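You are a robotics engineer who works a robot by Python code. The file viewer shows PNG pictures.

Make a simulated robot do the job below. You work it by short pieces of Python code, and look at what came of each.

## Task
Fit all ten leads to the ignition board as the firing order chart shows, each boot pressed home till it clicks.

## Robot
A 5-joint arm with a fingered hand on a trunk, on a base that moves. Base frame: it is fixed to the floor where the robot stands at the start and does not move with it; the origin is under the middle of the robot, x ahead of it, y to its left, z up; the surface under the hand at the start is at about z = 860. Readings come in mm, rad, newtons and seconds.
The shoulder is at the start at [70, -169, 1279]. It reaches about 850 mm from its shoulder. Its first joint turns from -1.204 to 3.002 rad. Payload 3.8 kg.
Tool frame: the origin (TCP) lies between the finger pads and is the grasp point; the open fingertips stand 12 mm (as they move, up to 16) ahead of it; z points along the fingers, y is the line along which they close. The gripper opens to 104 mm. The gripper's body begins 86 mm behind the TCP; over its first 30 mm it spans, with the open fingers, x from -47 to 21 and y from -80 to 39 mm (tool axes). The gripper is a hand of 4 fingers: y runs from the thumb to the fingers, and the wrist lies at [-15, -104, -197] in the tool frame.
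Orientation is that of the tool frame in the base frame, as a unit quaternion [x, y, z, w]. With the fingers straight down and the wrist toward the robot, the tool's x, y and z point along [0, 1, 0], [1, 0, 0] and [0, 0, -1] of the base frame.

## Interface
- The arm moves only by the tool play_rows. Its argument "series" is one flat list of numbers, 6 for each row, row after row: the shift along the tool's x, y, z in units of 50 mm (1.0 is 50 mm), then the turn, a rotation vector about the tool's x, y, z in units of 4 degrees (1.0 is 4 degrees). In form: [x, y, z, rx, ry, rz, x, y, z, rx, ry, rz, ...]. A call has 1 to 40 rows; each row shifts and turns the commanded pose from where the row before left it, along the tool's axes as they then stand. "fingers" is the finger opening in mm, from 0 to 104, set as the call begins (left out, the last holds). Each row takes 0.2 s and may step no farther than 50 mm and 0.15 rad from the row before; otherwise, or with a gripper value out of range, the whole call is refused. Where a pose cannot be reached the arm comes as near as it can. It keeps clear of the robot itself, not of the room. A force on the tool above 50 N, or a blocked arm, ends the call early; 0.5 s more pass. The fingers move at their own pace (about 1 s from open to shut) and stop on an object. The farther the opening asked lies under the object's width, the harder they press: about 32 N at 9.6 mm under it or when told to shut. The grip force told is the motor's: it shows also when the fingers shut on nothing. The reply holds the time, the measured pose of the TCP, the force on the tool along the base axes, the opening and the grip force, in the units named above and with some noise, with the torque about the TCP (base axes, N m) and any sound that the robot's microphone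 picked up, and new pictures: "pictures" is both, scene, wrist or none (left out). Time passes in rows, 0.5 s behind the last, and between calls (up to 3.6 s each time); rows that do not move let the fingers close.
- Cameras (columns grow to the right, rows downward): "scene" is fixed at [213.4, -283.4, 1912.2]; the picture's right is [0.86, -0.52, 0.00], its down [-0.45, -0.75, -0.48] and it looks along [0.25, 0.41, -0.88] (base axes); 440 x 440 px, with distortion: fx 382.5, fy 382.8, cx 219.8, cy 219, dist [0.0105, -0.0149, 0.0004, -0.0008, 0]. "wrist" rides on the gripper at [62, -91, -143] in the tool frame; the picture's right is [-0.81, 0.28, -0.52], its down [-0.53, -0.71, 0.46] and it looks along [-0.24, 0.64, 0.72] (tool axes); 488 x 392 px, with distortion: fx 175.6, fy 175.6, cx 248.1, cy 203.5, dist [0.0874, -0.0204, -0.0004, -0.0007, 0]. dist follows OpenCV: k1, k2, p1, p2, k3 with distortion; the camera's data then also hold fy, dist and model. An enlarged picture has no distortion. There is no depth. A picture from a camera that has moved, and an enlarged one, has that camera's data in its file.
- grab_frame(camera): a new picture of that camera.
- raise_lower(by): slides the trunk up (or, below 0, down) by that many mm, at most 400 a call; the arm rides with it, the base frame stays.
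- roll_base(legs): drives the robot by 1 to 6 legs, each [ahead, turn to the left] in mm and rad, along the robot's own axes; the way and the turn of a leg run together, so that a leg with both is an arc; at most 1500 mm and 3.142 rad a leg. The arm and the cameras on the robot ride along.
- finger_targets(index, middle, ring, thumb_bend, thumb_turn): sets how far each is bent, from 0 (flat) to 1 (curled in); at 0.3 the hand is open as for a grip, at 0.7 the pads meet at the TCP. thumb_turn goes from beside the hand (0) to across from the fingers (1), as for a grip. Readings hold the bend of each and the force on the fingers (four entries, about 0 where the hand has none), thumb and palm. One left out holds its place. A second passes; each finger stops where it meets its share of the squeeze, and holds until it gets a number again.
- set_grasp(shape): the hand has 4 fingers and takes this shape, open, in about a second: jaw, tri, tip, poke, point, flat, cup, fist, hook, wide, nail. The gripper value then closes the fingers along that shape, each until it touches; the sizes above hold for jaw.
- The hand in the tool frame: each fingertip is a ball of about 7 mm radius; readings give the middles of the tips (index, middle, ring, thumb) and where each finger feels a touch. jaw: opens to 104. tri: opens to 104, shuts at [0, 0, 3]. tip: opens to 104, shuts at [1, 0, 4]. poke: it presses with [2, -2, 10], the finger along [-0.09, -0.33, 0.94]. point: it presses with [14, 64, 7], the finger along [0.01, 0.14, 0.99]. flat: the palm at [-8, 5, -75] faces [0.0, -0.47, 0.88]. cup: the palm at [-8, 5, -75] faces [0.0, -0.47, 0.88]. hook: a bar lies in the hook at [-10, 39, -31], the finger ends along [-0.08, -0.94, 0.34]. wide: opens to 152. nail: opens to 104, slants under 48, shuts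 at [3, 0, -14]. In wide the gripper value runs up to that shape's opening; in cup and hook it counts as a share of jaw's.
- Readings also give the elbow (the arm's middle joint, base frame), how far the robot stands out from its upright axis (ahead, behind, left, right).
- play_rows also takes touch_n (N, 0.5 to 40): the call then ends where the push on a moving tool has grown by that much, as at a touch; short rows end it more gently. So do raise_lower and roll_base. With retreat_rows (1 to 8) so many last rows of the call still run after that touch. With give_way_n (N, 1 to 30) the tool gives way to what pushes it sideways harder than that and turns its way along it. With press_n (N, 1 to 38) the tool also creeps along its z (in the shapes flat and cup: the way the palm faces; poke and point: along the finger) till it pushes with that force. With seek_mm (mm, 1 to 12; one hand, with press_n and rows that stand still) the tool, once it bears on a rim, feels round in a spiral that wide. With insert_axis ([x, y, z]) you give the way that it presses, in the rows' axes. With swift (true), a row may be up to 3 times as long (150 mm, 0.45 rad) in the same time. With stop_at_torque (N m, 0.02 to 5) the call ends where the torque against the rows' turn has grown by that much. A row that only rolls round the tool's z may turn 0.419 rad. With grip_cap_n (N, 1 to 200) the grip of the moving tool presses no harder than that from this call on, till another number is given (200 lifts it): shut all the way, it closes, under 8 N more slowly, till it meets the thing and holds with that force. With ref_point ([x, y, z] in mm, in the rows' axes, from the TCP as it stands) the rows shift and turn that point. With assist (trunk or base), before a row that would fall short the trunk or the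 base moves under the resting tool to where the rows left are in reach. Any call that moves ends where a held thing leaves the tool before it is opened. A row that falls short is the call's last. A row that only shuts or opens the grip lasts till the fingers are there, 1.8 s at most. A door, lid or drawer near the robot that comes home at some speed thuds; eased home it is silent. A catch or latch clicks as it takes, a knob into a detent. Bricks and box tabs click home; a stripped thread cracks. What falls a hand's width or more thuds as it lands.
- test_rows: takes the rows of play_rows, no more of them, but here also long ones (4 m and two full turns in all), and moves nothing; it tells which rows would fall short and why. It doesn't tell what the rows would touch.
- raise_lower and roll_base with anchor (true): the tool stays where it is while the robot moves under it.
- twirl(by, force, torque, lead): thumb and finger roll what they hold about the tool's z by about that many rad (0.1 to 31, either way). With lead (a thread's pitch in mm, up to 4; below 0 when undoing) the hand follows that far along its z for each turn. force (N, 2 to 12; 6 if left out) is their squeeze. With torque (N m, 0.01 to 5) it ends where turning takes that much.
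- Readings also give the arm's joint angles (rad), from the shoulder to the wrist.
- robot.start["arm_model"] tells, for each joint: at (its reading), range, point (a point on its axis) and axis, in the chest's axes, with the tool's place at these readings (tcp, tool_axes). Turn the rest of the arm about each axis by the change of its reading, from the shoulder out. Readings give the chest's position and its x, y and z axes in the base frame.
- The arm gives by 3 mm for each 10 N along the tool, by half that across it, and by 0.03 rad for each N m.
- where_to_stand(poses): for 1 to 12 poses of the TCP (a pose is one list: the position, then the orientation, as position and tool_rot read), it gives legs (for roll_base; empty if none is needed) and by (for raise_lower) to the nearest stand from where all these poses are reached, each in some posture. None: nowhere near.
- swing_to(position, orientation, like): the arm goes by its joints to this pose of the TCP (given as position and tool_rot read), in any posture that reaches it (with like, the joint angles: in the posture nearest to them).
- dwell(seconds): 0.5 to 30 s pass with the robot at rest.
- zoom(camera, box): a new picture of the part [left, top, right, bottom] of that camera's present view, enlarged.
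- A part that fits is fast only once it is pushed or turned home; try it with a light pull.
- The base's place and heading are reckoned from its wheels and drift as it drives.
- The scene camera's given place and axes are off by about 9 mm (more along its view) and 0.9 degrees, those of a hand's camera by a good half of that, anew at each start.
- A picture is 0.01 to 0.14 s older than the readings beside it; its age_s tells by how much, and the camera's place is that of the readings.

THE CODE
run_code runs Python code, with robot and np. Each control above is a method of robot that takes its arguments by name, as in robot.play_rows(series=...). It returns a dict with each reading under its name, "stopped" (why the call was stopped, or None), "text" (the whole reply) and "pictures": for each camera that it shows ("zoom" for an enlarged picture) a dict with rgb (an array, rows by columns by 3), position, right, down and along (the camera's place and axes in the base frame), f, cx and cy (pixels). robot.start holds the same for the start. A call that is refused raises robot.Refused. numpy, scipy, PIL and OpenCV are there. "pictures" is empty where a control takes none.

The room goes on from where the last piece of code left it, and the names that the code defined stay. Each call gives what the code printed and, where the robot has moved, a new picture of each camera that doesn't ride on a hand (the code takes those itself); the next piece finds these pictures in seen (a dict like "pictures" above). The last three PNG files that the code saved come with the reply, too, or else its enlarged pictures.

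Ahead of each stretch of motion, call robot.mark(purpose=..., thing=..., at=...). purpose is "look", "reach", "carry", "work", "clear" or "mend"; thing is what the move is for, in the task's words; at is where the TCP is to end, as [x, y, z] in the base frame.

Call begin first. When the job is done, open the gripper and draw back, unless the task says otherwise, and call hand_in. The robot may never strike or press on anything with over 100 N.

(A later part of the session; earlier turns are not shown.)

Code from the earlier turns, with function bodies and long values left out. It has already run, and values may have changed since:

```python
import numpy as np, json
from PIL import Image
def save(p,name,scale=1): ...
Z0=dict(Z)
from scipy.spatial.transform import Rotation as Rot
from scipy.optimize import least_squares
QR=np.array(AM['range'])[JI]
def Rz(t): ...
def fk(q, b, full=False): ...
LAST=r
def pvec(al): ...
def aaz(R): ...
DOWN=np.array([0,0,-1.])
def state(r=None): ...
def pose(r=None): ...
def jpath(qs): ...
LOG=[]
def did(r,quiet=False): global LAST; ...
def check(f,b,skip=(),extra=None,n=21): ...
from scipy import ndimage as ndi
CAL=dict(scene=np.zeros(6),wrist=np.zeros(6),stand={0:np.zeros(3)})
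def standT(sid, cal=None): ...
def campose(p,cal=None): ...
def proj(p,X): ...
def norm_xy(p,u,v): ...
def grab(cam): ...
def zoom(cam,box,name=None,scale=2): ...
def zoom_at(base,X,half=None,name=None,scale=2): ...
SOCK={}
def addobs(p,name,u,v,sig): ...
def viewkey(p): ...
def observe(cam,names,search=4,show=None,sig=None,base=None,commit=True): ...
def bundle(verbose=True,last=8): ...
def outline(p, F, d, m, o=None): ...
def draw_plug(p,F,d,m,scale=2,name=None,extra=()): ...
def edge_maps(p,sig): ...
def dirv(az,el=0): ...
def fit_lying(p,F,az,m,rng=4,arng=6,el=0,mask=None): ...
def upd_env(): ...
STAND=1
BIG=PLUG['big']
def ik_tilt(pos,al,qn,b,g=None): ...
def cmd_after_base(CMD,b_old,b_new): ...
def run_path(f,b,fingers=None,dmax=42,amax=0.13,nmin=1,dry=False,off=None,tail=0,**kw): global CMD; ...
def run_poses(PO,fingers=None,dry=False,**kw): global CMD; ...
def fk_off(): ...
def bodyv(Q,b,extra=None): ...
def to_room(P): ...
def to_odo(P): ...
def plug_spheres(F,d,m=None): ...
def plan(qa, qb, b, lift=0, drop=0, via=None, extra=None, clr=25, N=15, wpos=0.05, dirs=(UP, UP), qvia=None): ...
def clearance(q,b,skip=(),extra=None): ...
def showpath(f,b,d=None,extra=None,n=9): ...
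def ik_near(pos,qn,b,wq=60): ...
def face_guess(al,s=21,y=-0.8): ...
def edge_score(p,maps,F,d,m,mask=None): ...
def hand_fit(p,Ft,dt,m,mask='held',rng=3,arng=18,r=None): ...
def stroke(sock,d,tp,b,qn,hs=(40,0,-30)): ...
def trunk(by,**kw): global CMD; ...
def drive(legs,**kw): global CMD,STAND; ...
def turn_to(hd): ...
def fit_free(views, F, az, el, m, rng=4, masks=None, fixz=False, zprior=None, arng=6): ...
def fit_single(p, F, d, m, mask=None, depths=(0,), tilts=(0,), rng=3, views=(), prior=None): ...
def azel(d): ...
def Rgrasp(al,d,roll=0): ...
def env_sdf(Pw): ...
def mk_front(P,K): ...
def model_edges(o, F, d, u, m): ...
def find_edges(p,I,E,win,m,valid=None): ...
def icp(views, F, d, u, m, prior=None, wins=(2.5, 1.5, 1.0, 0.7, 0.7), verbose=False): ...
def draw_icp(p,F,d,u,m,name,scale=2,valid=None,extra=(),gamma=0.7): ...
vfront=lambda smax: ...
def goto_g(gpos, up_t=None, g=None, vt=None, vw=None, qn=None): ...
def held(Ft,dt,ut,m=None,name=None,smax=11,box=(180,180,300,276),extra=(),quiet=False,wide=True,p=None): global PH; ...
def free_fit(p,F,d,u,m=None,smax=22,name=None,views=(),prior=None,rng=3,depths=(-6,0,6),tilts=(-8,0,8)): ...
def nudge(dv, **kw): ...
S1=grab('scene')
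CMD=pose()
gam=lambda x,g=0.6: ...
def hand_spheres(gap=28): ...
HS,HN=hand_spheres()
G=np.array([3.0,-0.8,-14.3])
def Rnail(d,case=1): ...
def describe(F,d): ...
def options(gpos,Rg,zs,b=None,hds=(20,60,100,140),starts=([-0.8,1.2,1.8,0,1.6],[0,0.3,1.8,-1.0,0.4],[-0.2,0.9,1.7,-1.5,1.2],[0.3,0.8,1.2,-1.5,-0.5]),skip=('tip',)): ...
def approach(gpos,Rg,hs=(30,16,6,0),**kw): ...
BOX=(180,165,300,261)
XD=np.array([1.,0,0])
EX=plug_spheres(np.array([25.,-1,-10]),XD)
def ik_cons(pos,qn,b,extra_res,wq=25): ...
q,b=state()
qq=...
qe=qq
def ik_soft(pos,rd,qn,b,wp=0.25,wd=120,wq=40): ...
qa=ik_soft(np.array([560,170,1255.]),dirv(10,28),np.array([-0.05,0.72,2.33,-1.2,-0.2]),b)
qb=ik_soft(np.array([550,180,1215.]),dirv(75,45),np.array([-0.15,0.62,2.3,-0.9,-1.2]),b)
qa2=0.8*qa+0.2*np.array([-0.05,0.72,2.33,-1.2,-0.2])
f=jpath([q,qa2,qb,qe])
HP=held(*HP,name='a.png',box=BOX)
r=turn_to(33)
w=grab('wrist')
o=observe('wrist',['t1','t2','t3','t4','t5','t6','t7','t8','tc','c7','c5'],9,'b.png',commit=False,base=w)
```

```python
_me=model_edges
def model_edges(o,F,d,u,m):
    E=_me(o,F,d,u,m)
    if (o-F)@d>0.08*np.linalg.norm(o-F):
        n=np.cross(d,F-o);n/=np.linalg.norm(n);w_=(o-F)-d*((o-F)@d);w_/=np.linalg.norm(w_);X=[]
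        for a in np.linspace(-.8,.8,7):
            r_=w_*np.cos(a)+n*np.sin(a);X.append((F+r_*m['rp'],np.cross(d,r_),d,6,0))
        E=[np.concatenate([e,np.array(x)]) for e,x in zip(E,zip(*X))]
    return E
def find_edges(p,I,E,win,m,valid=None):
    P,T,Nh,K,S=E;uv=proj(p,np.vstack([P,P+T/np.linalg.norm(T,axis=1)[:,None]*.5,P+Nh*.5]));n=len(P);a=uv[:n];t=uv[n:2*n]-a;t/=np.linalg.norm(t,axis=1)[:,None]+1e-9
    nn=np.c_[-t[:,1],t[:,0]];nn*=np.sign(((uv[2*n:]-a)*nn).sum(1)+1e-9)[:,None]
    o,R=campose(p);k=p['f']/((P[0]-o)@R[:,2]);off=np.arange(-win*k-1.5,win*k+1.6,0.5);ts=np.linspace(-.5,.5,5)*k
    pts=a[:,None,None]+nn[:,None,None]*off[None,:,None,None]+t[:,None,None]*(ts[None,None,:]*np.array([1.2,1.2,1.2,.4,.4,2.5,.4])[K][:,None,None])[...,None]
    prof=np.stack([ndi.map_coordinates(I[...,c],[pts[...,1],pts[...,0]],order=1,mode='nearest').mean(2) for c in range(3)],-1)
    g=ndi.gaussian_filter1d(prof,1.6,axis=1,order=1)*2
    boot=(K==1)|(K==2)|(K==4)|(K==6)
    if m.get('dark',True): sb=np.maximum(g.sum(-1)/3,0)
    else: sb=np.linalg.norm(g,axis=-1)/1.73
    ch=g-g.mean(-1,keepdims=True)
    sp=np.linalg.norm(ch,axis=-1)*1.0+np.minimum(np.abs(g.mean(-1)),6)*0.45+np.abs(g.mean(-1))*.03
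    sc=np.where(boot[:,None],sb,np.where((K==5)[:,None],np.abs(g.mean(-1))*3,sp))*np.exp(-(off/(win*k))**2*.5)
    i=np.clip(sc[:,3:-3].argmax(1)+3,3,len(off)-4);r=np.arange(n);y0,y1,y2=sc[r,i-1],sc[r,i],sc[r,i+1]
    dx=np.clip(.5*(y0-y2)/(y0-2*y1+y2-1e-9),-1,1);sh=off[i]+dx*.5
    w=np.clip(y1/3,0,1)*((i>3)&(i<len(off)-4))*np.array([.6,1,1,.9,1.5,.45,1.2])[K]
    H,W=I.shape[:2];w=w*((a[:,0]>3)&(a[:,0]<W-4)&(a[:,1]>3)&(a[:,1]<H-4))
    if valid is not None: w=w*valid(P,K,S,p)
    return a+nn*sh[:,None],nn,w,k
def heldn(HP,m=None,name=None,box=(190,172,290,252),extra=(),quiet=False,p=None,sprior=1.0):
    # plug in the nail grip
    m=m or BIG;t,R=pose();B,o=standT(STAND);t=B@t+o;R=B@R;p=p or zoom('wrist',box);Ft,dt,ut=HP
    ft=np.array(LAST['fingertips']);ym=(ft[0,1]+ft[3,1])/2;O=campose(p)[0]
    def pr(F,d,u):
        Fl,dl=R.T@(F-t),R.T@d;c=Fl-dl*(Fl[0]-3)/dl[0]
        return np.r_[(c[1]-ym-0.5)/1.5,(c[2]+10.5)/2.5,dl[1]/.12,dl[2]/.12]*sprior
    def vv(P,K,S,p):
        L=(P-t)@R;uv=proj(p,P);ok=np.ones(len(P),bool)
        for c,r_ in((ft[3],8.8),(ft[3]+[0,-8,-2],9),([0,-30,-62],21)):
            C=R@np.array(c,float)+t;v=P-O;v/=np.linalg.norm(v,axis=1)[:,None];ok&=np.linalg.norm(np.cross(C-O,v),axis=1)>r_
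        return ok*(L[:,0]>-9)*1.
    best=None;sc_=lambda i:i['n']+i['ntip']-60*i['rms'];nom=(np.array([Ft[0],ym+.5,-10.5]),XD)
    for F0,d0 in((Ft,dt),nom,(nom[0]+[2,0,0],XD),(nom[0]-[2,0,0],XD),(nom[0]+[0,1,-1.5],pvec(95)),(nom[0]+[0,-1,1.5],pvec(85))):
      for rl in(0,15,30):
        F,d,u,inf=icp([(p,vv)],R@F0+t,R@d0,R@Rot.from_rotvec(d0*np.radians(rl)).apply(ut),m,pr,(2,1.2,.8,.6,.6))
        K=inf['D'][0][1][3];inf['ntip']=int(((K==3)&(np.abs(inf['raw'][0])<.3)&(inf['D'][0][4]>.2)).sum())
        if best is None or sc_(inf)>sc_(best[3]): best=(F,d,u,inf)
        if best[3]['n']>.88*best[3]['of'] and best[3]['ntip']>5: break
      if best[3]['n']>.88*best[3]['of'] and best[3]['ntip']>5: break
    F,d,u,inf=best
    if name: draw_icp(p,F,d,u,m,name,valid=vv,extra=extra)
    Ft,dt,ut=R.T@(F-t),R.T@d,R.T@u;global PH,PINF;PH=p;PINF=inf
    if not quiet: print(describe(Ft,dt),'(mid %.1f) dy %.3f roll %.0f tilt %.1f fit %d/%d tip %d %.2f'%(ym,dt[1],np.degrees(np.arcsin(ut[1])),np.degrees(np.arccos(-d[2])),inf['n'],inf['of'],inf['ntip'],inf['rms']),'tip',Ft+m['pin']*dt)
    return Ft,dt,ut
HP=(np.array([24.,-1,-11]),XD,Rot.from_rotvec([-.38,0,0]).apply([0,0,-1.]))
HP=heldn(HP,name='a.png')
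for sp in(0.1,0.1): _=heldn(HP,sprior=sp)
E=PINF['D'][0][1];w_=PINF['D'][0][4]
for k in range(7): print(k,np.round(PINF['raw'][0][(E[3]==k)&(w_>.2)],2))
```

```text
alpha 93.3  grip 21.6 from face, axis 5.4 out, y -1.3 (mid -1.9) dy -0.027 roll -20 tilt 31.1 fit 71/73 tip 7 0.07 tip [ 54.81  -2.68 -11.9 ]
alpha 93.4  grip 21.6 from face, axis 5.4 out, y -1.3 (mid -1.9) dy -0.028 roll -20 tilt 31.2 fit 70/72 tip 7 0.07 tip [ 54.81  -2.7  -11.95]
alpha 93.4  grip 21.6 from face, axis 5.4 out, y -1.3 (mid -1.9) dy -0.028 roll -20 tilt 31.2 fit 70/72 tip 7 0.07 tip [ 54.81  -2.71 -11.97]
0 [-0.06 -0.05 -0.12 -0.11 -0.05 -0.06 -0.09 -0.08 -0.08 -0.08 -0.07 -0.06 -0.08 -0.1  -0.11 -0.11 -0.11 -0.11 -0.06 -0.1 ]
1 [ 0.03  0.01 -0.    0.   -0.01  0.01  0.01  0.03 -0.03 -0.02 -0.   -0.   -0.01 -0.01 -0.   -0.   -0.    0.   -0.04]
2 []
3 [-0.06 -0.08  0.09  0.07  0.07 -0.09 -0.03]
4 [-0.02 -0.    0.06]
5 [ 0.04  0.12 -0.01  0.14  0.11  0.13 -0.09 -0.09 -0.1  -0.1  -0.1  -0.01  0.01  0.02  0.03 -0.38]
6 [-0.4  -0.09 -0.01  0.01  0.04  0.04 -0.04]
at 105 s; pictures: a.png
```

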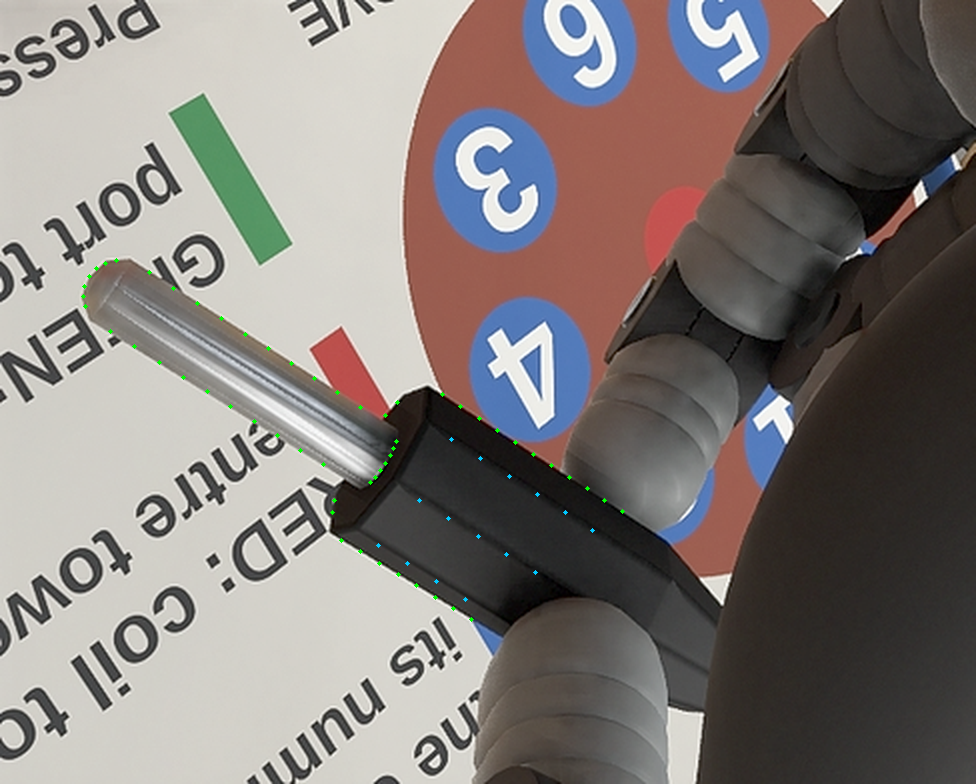

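```python
def standT(sid,cal=None):
    s=(cal or CAL)['stand'][sid];return Rz(s[2]),np.array([s[0],s[1],s[3] if len(s)>3 else 0])
def locate(names,search=7,show=None,base=None,minscore=4.0,apply=True,dzsig=2.0):
    o=observe('wrist',names,search,show,commit=False,base=base);ob=[(n,v[3],norm_xy(v[3],*proj(v[3],v[0])[0])) for n,v in o.items() if v[2]>minscore]
    s0=np.r_[CAL['stand'][STAND],0][:4].copy();c=np.mean([SOCK[n] for n,_,_ in ob],axis=0)
    def un(x):
        s=s0.copy();s[2]+=x[2]/500;dR=Rz(x[2]/500);tt=dR@(np.array([s0[0],s0[1],s0[3]])-c)+c+[x[0],x[1],x[3]];s[0],s[1],s[3]=tt;return s
    def f(x,raw=False):
        cal=dict(CAL);cal['stand']={STAND:un(x)};r=[]
        for n,p,xy in ob:
            O,R=campose(p,cal);v=(SOCK[n]-O)@R;r.append(v[:2]-xy*v[2])
        r=np.array(r)
        return r if raw else np.r_[r.ravel()/0.15,x[0]/10,x[1]/10,x[2]/3,x[3]/dzsig]
    x=least_squares(f,np.zeros(4),loss='soft_l1').x;e=np.linalg.norm(f(x,True),axis=1)
    print('locate: shift',x[[0,1,3]],'turn %.2f'%np.degrees(x[2]/500),{n:float(round(v,2)) for (n,_,_),v in zip(ob,e)})
    if apply: CAL['stand'][STAND]=un(x)
    return x
CAPS=['t1','t2','t3','t4','t5','t6','t7','t8','tc']
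x=locate(['t1','t2','t3','t4','t5','t7','t8','tc','c7','c5'])
def tip_pose(sock,h,HP,m=None,qn=None,tilt=None):
    m=m or BIG;Ft,dt,_=HP
    return goto_g(to_odo(sock)+[0,0,h],g=Ft+m['pin']*dt,vt=dt if tilt is None else tilt,vw=DOWN,qn=qn)
q,b=state();qp,P1,e=tip_pose(SOCK['t1'],28,HP);print(qp,e,aaz(P1[1]))
f=plan(q,qp,b,extra=EX,drop=10);showpath(f,b,HP[1],EX,4)
r=run_path(f,b,dmax=20,amax=0.1,off=pose()[0]-fk(q,b)[0])
w=grab('wrist');save(w,'b.png',1.5)
x=locate(['t1','t2','t3','t4','t7','t8','tc'],4,'c.png',base=w,minscore=3,apply=False)
HP=heldn(HP,name='a.png',box=(160,150,290,254),extra=[SOCK['t1']])
def tip_err(sock,HP,m=None):
    m=m or BIG;t,R=pose();return to_room(t+R@(HP[0]+m['pin']*HP[1]))-sock
print('tip - socket',tip_err(SOCK['t1'],HP))
```

```text
locate: shift [-1.76  2.3   0.01] turn 0.37 {'t1': 0.08, 't2': 0.03, 't3': 0.09, 't4': 0.03, 't5': 0.13, 't7': 0.09, 't8': 0.1, 'tc': 0.03, 'c7': 0.18, 'c5': 0.11}
[-0.33  0.39  1.48  0.52 -1.22] 5.3622695777086985e-06 41.91374023259725
0.00 [ 557.  -30. 1074.] [-0.26 -0.44 -0.86] [-0.4   0.54  2.01 -0.47 -1.27] (80.6, 'plug', 'cap')
0.33 [ 558.  -18. 1055.] [-0.13 -0.24 -0.96] [-0.4   0.49  1.8   0.   -1.23] (57.3, 'plug', 'cap')
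0.67 [ 553.  -14. 1043.] [-0.04 -0.06 -1.  ] [-0.37  0.44  1.61  0.36 -1.2 ] (43.3, 'cam', 'cap')
1.00 [ 552.  -14. 1027.] [-0. -0. -1.] [-0.33  0.39  1.48  0.52 -1.22] (27.6, 'cam', 'cap')
t107 pos[ 562.4  -12.4 1028.1] q[-0.34  0.38  1.49  0.51 -1.22] base(0.3 1.1 33.07deg z1478.4) F[0.1, 0.5, -0.9] gap8.8 ff14.0 | STOP: None ['touch: [[0.6, 5.7, -8.9], -, -, [1.5, -8.5, -11.0]]', "joints allow a turn about the tool's z of: [0.0, 0.0]"]
   rows 7 err [-2.62  0.8  -2.22] [-0.05  0.42 -0.11]
locate: shift [-0.52 -0.88 -0.63] turn -0.17 {'t1': 0.31, 't2': 0.16, 't3': 0.24, 't4': 0.49, 't7': 0.35, 't8': 0.03, 'tc': 0.08}
alpha 93.1  grip 19.7 from face, axis 5.4 out, y -1.8 (mid -2.1) dy -0.034 roll -20 tilt 0.6 fit 65/67 tip 7 0.06 tip [ 52.81  -3.46 -11.61]
tip - socket [-2.74 -0.18 27.85]
at 107 s; pictures: scene, b.png, c.png, a.png
```

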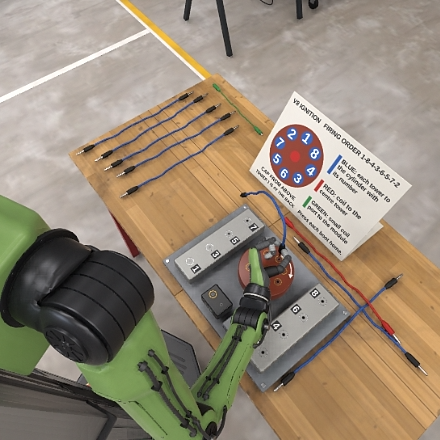

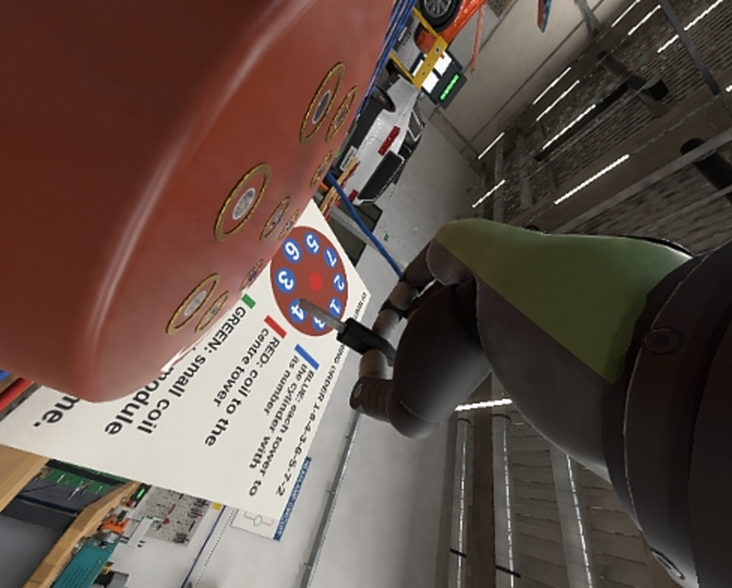

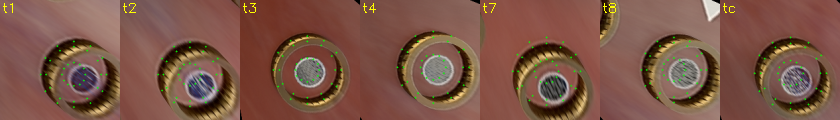

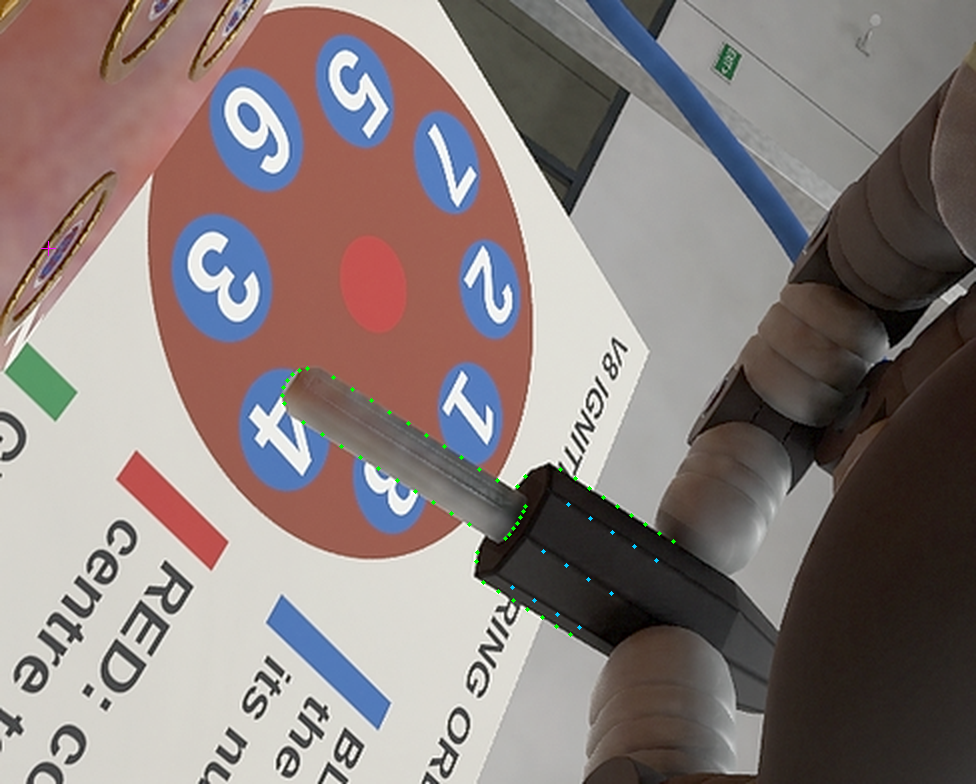

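```python
t_,R_=pose(robot.start);W0=Z0['w0'];MNT=(R_.T@(W0['position']-t_),R_.T@W0['Rn']);print(MNT[0])
def toolpose(p=None):
    p=p or grab('wrist');R=p['Rn']@MNT[1].T;return np.array(p['position'])-R@MNT[0],R
_pose=pose;NOW={}
def pose(r=None):
    if r is not None: return _pose(r)
    return NOW['p'] if NOW.get('last') is LAST else _pose(LAST)
def settle(p=None):
    NOW['p']=toolpose(p);NOW['last']=LAST;return NOW['p']
print(_pose()[0],settle()[0],CMD[0])
HP=heldn(HP);print('tip - socket',tip_err(SOCK['t1'],HP))
def tip_rows(sock,hs,HP,m=None,bias=np.zeros(3),tilt=None):
    t,R=pose();dc=CMD[0]-t;dR=R.T@CMD[1];PO=[];qq=None
    for h in hs:
        qq,P1,e=tip_pose(sock+bias,h,HP,m,qq,tilt);PO.append((P1[0]+dc,P1[1]))
    return PO,qq
robot.mark(purpose='work',thing='first blue lead into tower 1',at=(SOCK['t1']+[0,0,22]).round(0).tolist())
PO,qq=tip_rows(SOCK['t1'],[20,11,5],HP);print(clearance(qq,state()[1]))
r=run_poses(PO);print(_pose()[0],settle()[0])
HP=heldn(HP,name='a.png',box=(165,155,285,251),extra=[SOCK['t1']]);print('tip - socket',tip_err(SOCK['t1'],HP))
```

```text
[  62.76  -92.86 -145.14]
[ 562.4  -12.4 1028.1] [ 565.1   -10.63 1031.25] [ 565.02  -13.2  1030.32]
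alpha 93.1  grip 22.8 from face, axis 2.6 out, y -3.2 (mid -2.1) dy -0.036 roll -19 tilt 0.6 fit 67/71 tip 7 0.07 tip [ 55.73  -5.09 -14.51]
tip - socket [-2.64 -0.11 27.88]
(17.4, 'cam', 'bankR')
t108 pos[ 564.1  -14.4 1007.1] q[-0.3   0.34  1.37  0.58 -1.25] base(0.5 0.1 33.07deg z1478.4) F[0.5, -0.5, -1.4] gap8.8 ff14.1 | STOP: None ['touch: [[-0.6, 5.3, -9.2], -, -, [1.2, -8.3, -11.8]]', "joints allow a turn about the tool's z of: [0.0, 0.0]"]
   rows 3 err [-3.53 -0.38 -0.41] [-0.05  0.06 -0.2 ]
[ 564.1  -14.4 1007.1] [ 567.08  -12.37 1007.31]
alpha 90.9  grip 24.6 from face, axis 2.6 out, y -3.2 (mid -2.1) dy -0.009 roll -20 tilt 2.5 fit 64/75 tip 7 0.08 tip [ 57.62  -3.68 -12.53]
tip - socket [1.12 0.62 2.18]
at 108 s; pictures: scene, a.png
```

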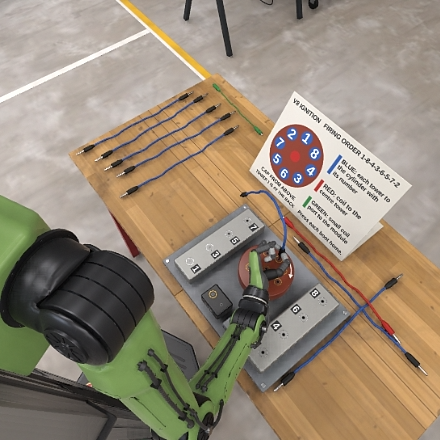

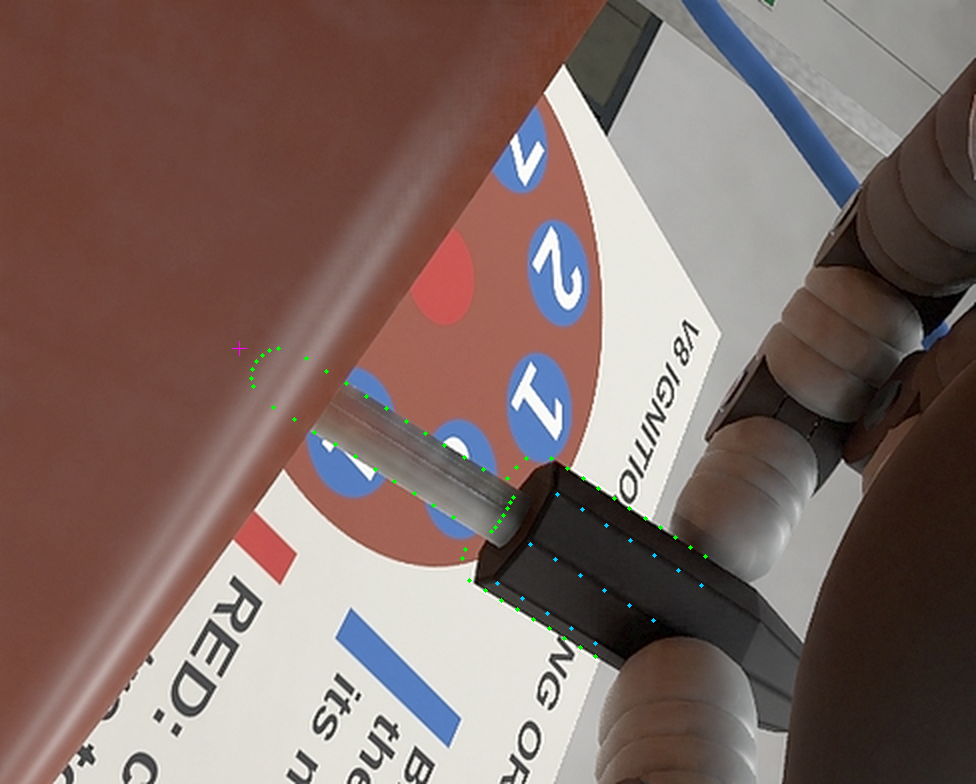

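```python
r=did(robot.dwell(seconds=0.5));w=grab('wrist');t_,R_=_pose();print(R_.T@(w['position']-t_),np.degrees(Rot.from_matrix(MNT[1].T@R_.T@w['Rn']).as_rotvec()))
for P_,rr in((Z0['w1'],LOG[0]),):
    t_,R_=_pose(rr);print(R_.T@(P_['position']-t_))
old=MNT[0].copy();MNT=(np.array([62.,-91.,-143.]),MNT[1])
Fo=np.array([55.73,-5.09,-14.51])+(MNT[0]-old);do=np.array([0.998,-0.036,-0.054]);do/=np.linalg.norm(do)
HP=(Fo-30*do,do,HP[2]);print(describe(*HP[:2]));settle(w);print(pose()[0],CMD[0]);print('tip - socket',tip_err(SOCK['t1'],HP))
t,R=pose();draw_icp(PH,to_room(t+R@HP[0]),standT(STAND)[0]@R@HP[1],standT(STAND)[0]@R@HP[2],BIG,'a.png',extra=[SOCK['t1']])
zoom('scene',[255,230,305,280],'b.png',1.5)
```

```text
t108 pos[ 564.2  -14.3 1007.1] q[-0.3   0.34  1.37  0.58 -1.25] base(0.5 0.1 33.07deg z1478.4) F[-1.0, -0.2, 0.5] gap8.9 ff13.9 | STOP: None ['mean force: [0.16, -0.3, -0.13]', 'touch: [[-0.6, 5.7, -8.6], -, -, [1.1, -9.5, -11.6]]']
[  62.9   -90.7  -142.15] [-0.07  0.01  0.16]
[  61.79  -90.52 -145.11]
alpha 93.1  grip 21.8 from face, axis 4.7 out, y -1.4
[ 565.19  -14.13 1006.32] [ 567.63  -14.02 1007.51]
tip - socket [-0.82 -0.81  3.87]
at 108 s; pictures: scene, a.png, b.png
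```

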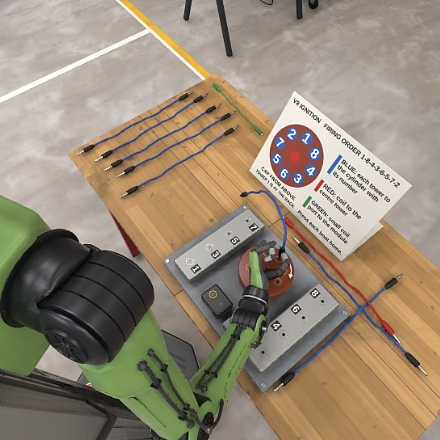

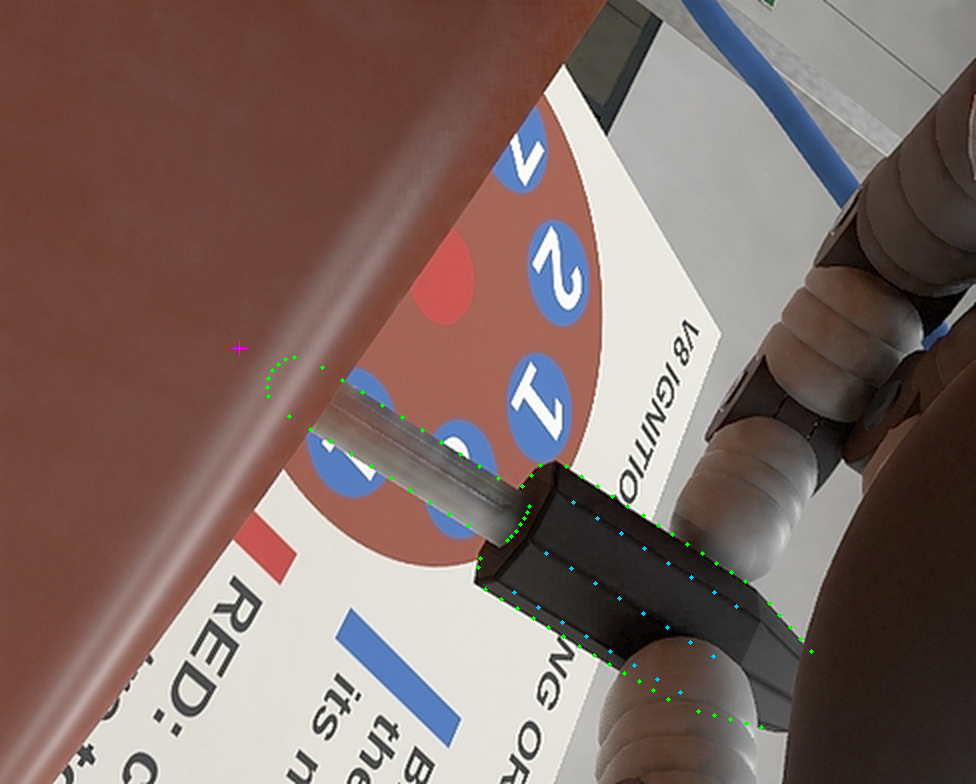

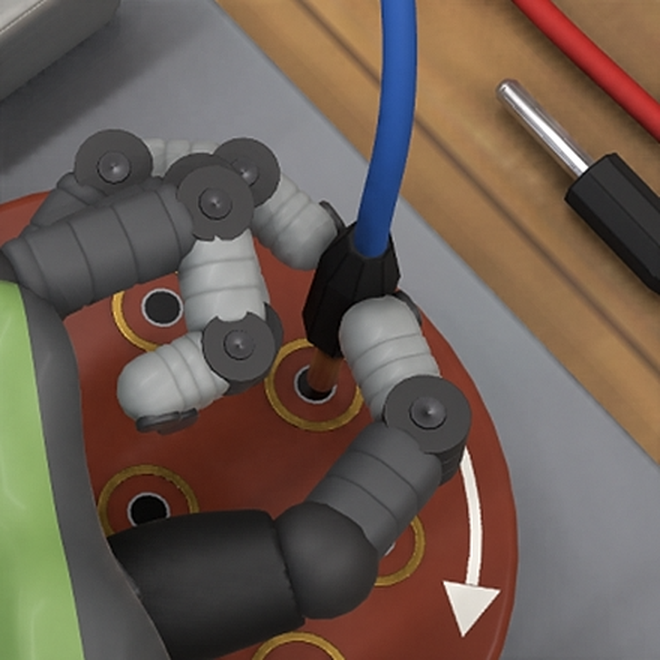

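```python
def scene_check(sock,HP,m=None,name='a.png',half=7,off=np.zeros(3)):
    m=m or BIG;t,R=pose();B=standT(STAND)[0];F=to_room(t+R@HP[0])+off;d=B@R@HP[1];u=B@R@HP[2]
    p=zoom_at(S1,sock+[0,0,6],half)
    a=draw_icp(p,F,d,u,m,None,1.3,valid=lambda P,K,S,p:((K==0)|(K==3)|(K==4))*1.,extra=[sock,F+d*(m['pin']-m['rp'])],gamma=0.6)
    b_=np.array(Image.fromarray((255*(p['rgb']/255.)**.6).astype(np.uint8)).resize(a.shape[1::-1],Image.LANCZOS))
    Image.fromarray(np.hstack([b_,a])).save(name);o,Rr=campose(p)
    print('px per mm',np.round(1.3*(proj(p,sock+np.eye(3))-proj(p,sock)),1).tolist());return p
p=scene_check(SOCK['t1'],HP)
```

```text
px per mm [[6.2, -3.6], [-4.3, -6.0], [1.0, -2.9]]
at 108 s; pictures: a.png
```

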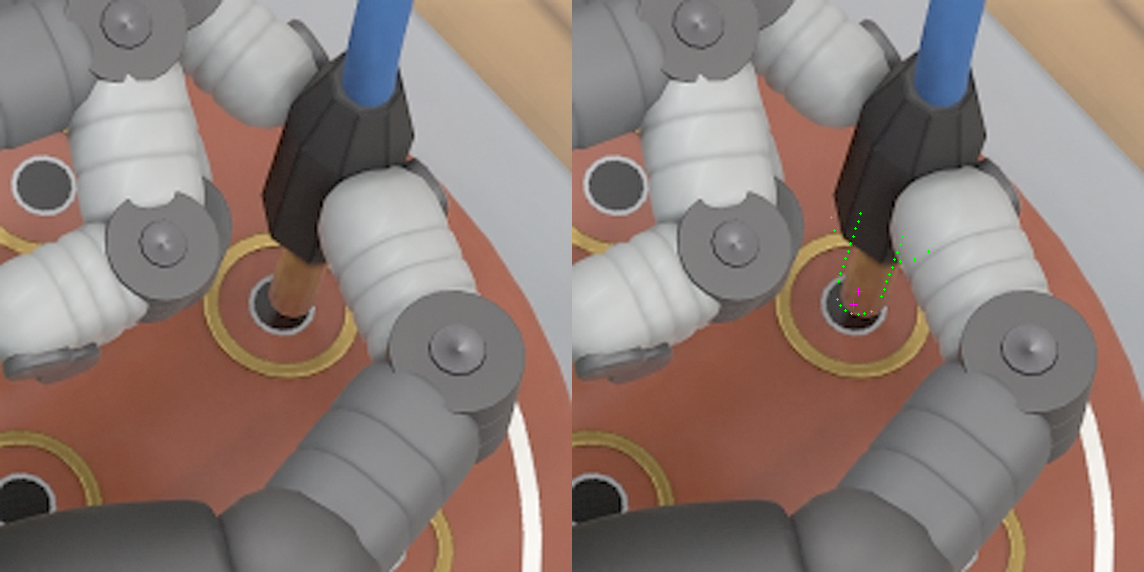

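```python
PO,qq=tip_rows(SOCK['t1'],[3.5,2.5,1.2,0,-1.2,-2.5,-4,-6,-8,-10,-12.5,-15],HP,bias=np.array([-0.4,0.6,0]));print(clearance(qq,state()[1]))
r=run_poses(PO,touch_n=4);print(r['finger forces'],r['fingertips'],r['moment']);settle();print('tip - socket',tip_err(SOCK['t1'],HP))
p=scene_check(SOCK['t1'],HP);zoom('wrist',[165,155,285,251],'b.png',1.5)
```

```text
(10.1, 'palm', 'cap')
t111 pos[564.6 -13.1 990.1] q[-0.26  0.31  1.29  0.62 -1.27] base(0.4 -0.0 33.07deg z1478.3) F[-0.1, -0.3, 1.0] gap9.2 ff15.0 | STOP: stopped in row 12: the force on the tool changed by as much as was asked; the commanded pose now lies on the row's line, as far along as the tool got ['touch: [[-0.2, 6.3, -9.2], -, -, [1.4, -8.6, -11.1]]', "joints allow a turn about the tool's z of: [0.0, -0.175]", "stopped in row 12: the force on the tool changed by as much as was asked; the commanded pose now lies on the row's line, as far along as the tool got"]
   rows 12 err [-3.22 -0.21  1.42] [-0.09  0.23 -0.16]
[13.3, 0.1, 0.1, 0.0, 13.6, 0.1] [[2.7, 10.7, -13.2], [-9.2, -2.5, -59.5], [-24.5, -4.3, -66.6], [2.0, -14.3, -15.2]] [-0.04, 0.0, -0.01]
tip - socket [  0.28  -0.48 -11.07]
px per mm [[6.2, -3.6], [-4.3, -6.0], [1.0, -2.9]]
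at 111 s; pictures: scene, a.png, b.png
```

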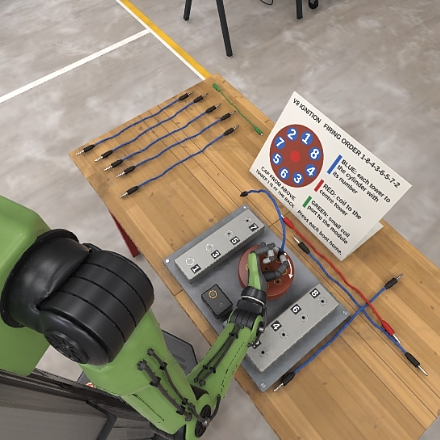

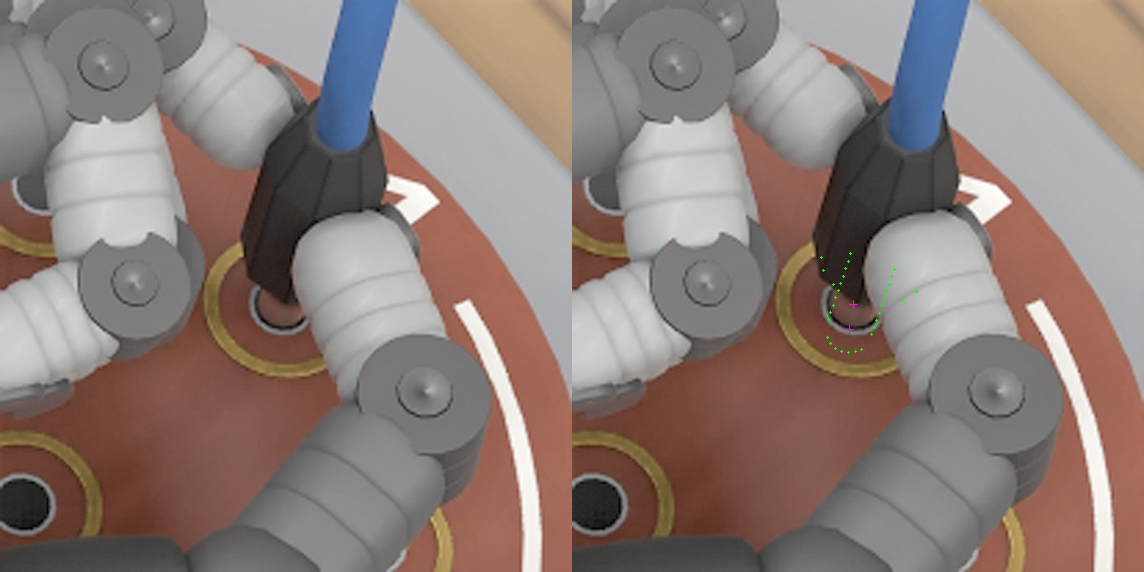

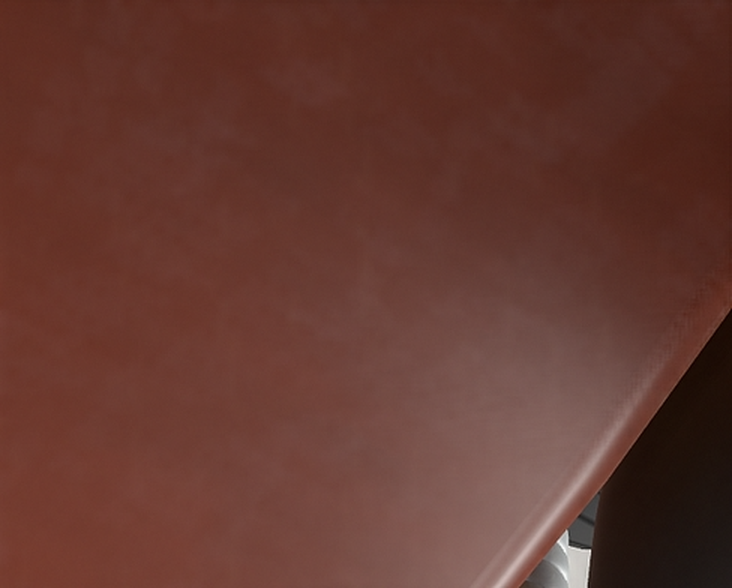

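```python
def push_rows(dzs,taus,gp_t):
    # lower the grip point by dzs while the hand's z goes to taus degrees below level
    t,R=pose();dc=CMD[0]-t;g0=t+R@gp_t;PO=[];qq=None
    for dz,tau in zip(dzs,taus):
        qq,P1,e=goto_g(g0-[0,0,dz],g=gp_t,vt=pvec(90-tau),vw=DOWN,qn=qq);PO.append((P1[0]+dc,P1[1]))
    return PO,qq
gpt=HP[0]-21.8*HP[1]
PO,qq=push_rows([2,4.5,7,9.5,12,14,16,17.5,19,20.5,22],[-1,1,3,5,6,6,6,6,6,6,6],gpt);print(clearance(qq,state()[1]))
r=run_poses(PO,touch_n=15);print(r['finger forces'],r['fingertips'],r['moment']);settle();t,R=pose();print('grip over socket',to_room(t+R@gpt)-SOCK['t1'])
p=zoom_at(S1,SOCK['t1']+[0,0,6],9,'a.png',1.5);zoom('wrist',[165,155,285,251],'b.png',1.5)
```

```text
(3.7, 'palm', 'cap')
t114 pos[565.7 -12.5 979.7] q[-0.3   0.33  1.41  0.38 -1.2 ] base(-1.1 0.4 33.07deg z1477.3) F[-1.2, -2.0, 3.9] gap8.5 ff14.2 | STOP: stopped in row 10: the force on the tool changed by as much as was asked; the commanded pose now lies on the row's line, as far along as the tool got ['touch: [[2.1, 6.4, -10.0], -, -, [-1.2, -9.1, -9.6]]', "joints allow a turn about the tool's z of: [0.0, 0.0]", "stopped in row 10: the force on the tool changed by as much as was asked; the commanded pose now lies on the row's line, as far along as the tool got"]
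   rows 11 err [ 0.56  0.9  13.16] [-0.53  0.16 -0.14]
[13.1, 0.0, 0.0, 0.0, 14.3, 0.0] [[2.7, 10.7, -13.2], [-9.2, -2.5, -59.5], [-24.5, -4.3, -66.6], [0.9, -14.1, -14.4]] [0.0, 0.05, 0.04]
grip over socket [ 0.34 -0.33 30.54]
at 114 s; pictures: scene, a.png, b.png
```

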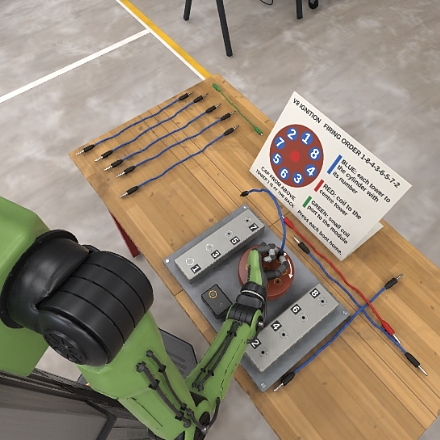

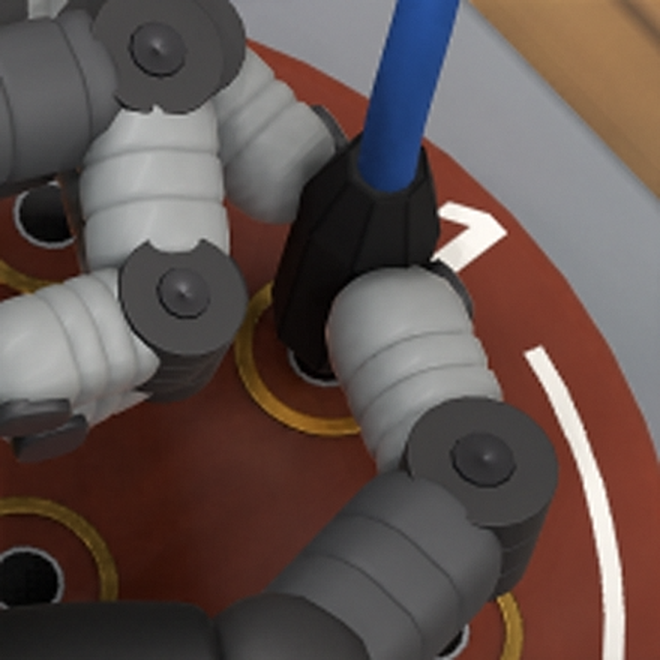

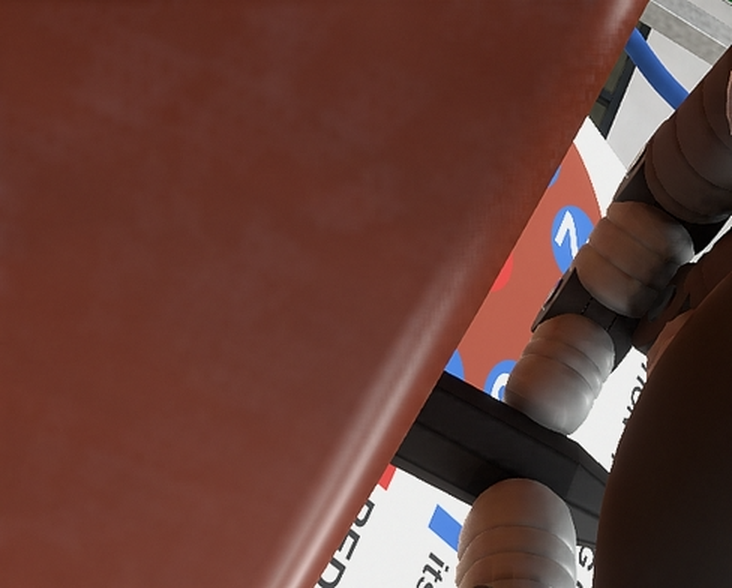

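```python
t,R=pose();ax=(R.T@DOWN).tolist()
r=did(robot.play_rows(series=[0]*6*8,press_n=20,insert_axis=ax,grip_cap_n=17));print(r['finger forces'],r['fingertips'],r['moment']);settle();t,R=pose();CMD=pose();print('grip over socket',to_room(t+R@gpt)-SOCK['t1'])
p=zoom_at(S1,SOCK['t1']+[0,0,6],9,'a.png',1.5);zoom('wrist',[165,155,285,251],'b.png',1.5)
```

```text
t116 pos[565.7 -12.7 978. ] q[-0.29  0.33  1.41  0.37 -1.19] base(-2.3 1.9 33.08deg z1477.5) F[2.4, -0.2, 17.6] gap8.4 ff16.9 | STOP: None ['mean force: [1.38, -0.74, 15.7]', 'touch: [[0.4, 5.7, -9.5], -, -, [-2.4, -8.1, -9.9]]', "joints allow a turn about the tool's z of: [0.0, 0.0]"]
[14.8, 0.0, 0.0, 0.1, 14.6, 0.0] [[2.7, 10.7, -13.2], [-9.2, -2.5, -59.5], [-24.5, -4.3, -66.6], [0.9, -14.1, -14.4]] [-0.48, 0.9, 0.2]
grip over socket [-1.03 -0.02 30.44]
at 116 s; pictures: scene, a.png, b.png
```

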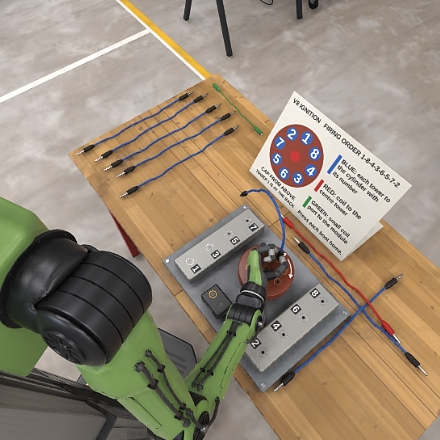

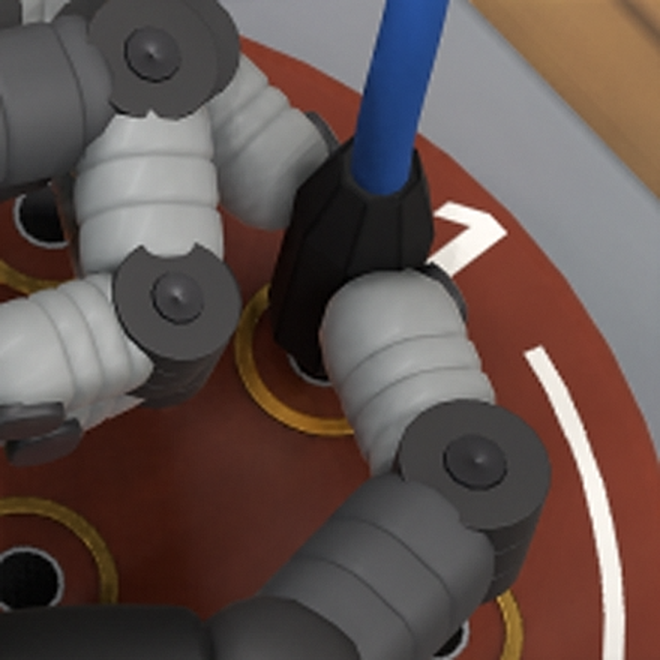

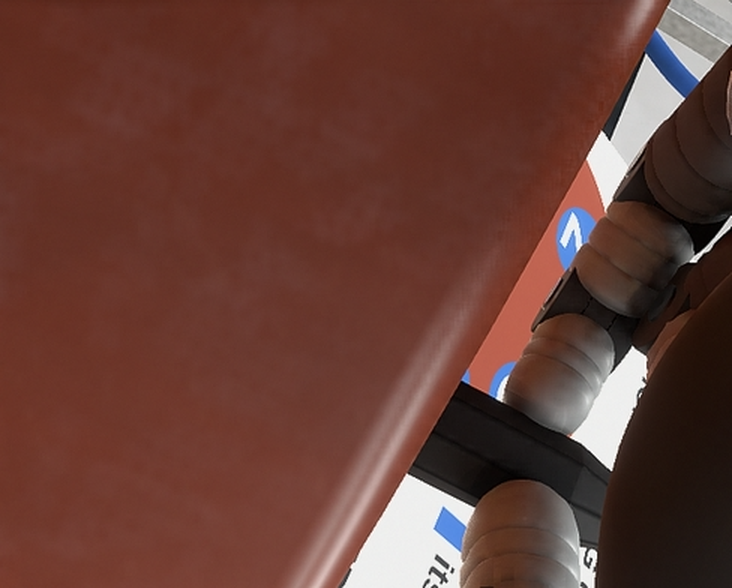

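```python
t,R=pose();B=standT(STAND)[0];F=to_room(t+R@HP[0]);d=B@R@HP[1];u=B@R@HP[2]
ps=zoom_at(S1,SOCK['t1']+[0,0,20],9);pw=zoom('wrist',[190,172,290,252])
a=draw_icp(ps,F,d,u,BIG,None,1.4,extra=[SOCK['t1']],gamma=0.5);b_=draw_icp(pw,F,d,u,BIG,None,1.572,gamma=0.5)
Image.fromarray(np.hstack([a,b_[:a.shape[0]]])).save('a.png');print(F-SOCK['t1'],azel(d))
r=did(robot.dwell(seconds=0.6));print(r['moment'])
```

```text
[-4.62 -0.81  8.95] (np.float64(-167.5675521049296), np.float64(-80.2964629553932))
t116 pos[565.7 -12.7 978. ] q[-0.29  0.33  1.41  0.37 -1.19] base(-2.3 2.0 33.07deg z1477.5) F[0.5, -0.3, 18.6] gap8.4 ff17.0 | STOP: None ['mean force: [1.65, 0.56, 18.22]', 'touch: [[1.6, 6.4, -10.5], -, -, [-2.0, -7.5, -10.1]]']
[-0.46, 0.89, 0.18]
at 116 s; pictures: scene, a.png
```

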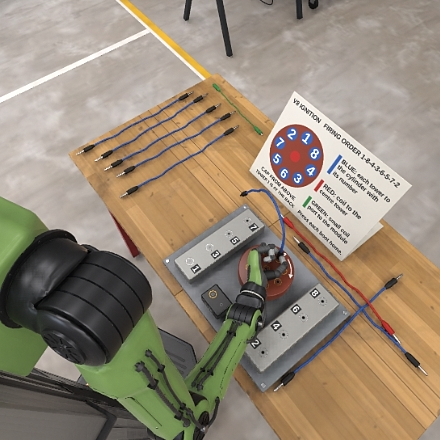

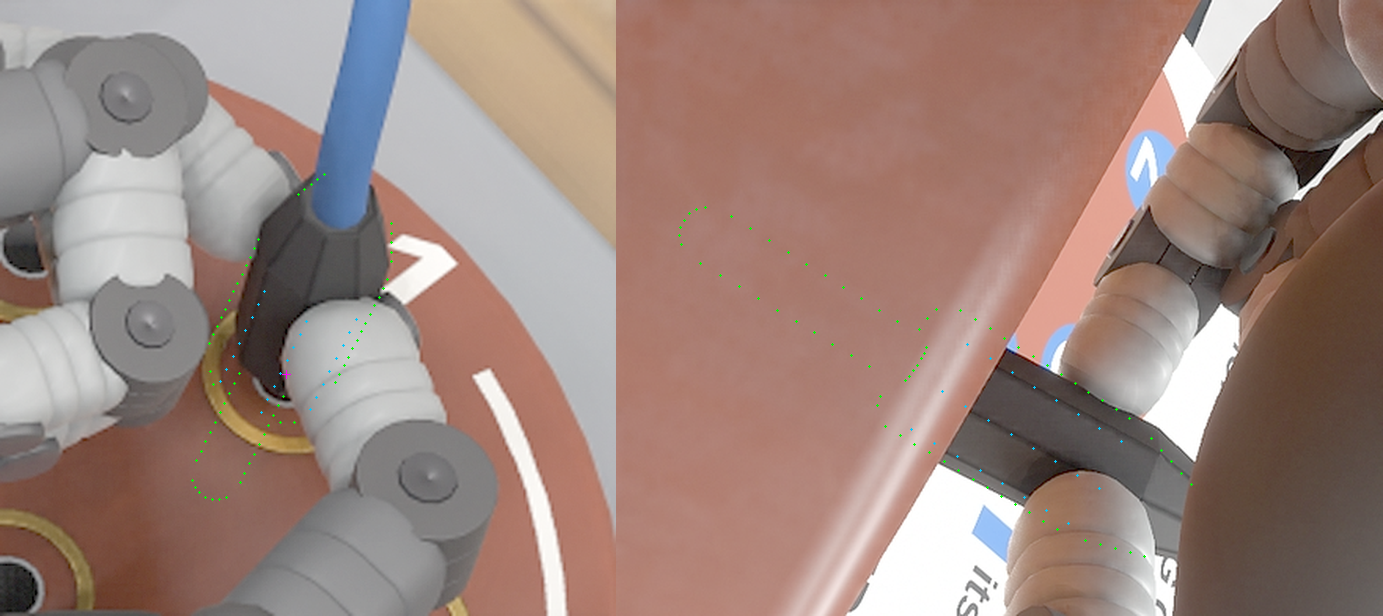

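```python
HS=np.vstack([HS,[[22,-31,-62,17],[16,-36,-78,17]]]);HN=HN+['thenar']*2;HSA=np.array(HS)
settle();print(clearance(*state()))
robot.mark(purpose='work',thing='first blue lead into tower 1',at=(SOCK['t1']+[0,0,22]).round(0).tolist())
CMD=pose()
PO,qq=push_rows([-0.5,-0.5,0,0.5,1],[9,12,15,18,20],gpt)
r=run_poses(PO+[PO[-1]],grip_cap_n=12);print(r['finger forces'],r['fingertips'],r['moment']);settle();t,R=pose();print('grip over socket',to_room(t+R@gpt)-SOCK['t1'],azel(R[:,2]))
p=zoom_at(S1,SOCK['t1']+[0,0,6],9,'a.png',1.5);zoom('wrist',[165,155,285,251],'b.png',1.5)
```

```text
(-2.7, 'thenar', 'cap')
t118 pos[566.3 -15.3 968.6] q[-0.31  0.34  1.55  0.07 -1.03] base(-2.0 -1.1 33.05deg z1478.2) F[-2.0, -4.5, 12.0] gap8.4 ff12.6 | STOP: None ['touch: [[4.1, 6.3, -8.9], -, -, [0.8, -9.4, -11.2]]', "joints allow a turn about the tool's z of: [0.0, 0.0]"]
   rows 6 err [ 0.69 -0.65 -7.5 ] [-0.34 -0.67  0.36]
[12.1, 0.1, 0.0, 0.1, 17.5, 0.0] [[5.3, 11.5, -13.3], [-9.2, -2.5, -59.5], [-24.5, -4.3, -66.6], [0.7, -13.7, -15.2]] [0.02, 0.09, 0.07]
grip over socket [-0.37 -0.61 21.55] (np.float64(-4.655707855154023), np.float64(-19.276716019826523))
at 118 s; pictures: scene, a.png, b.png
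```

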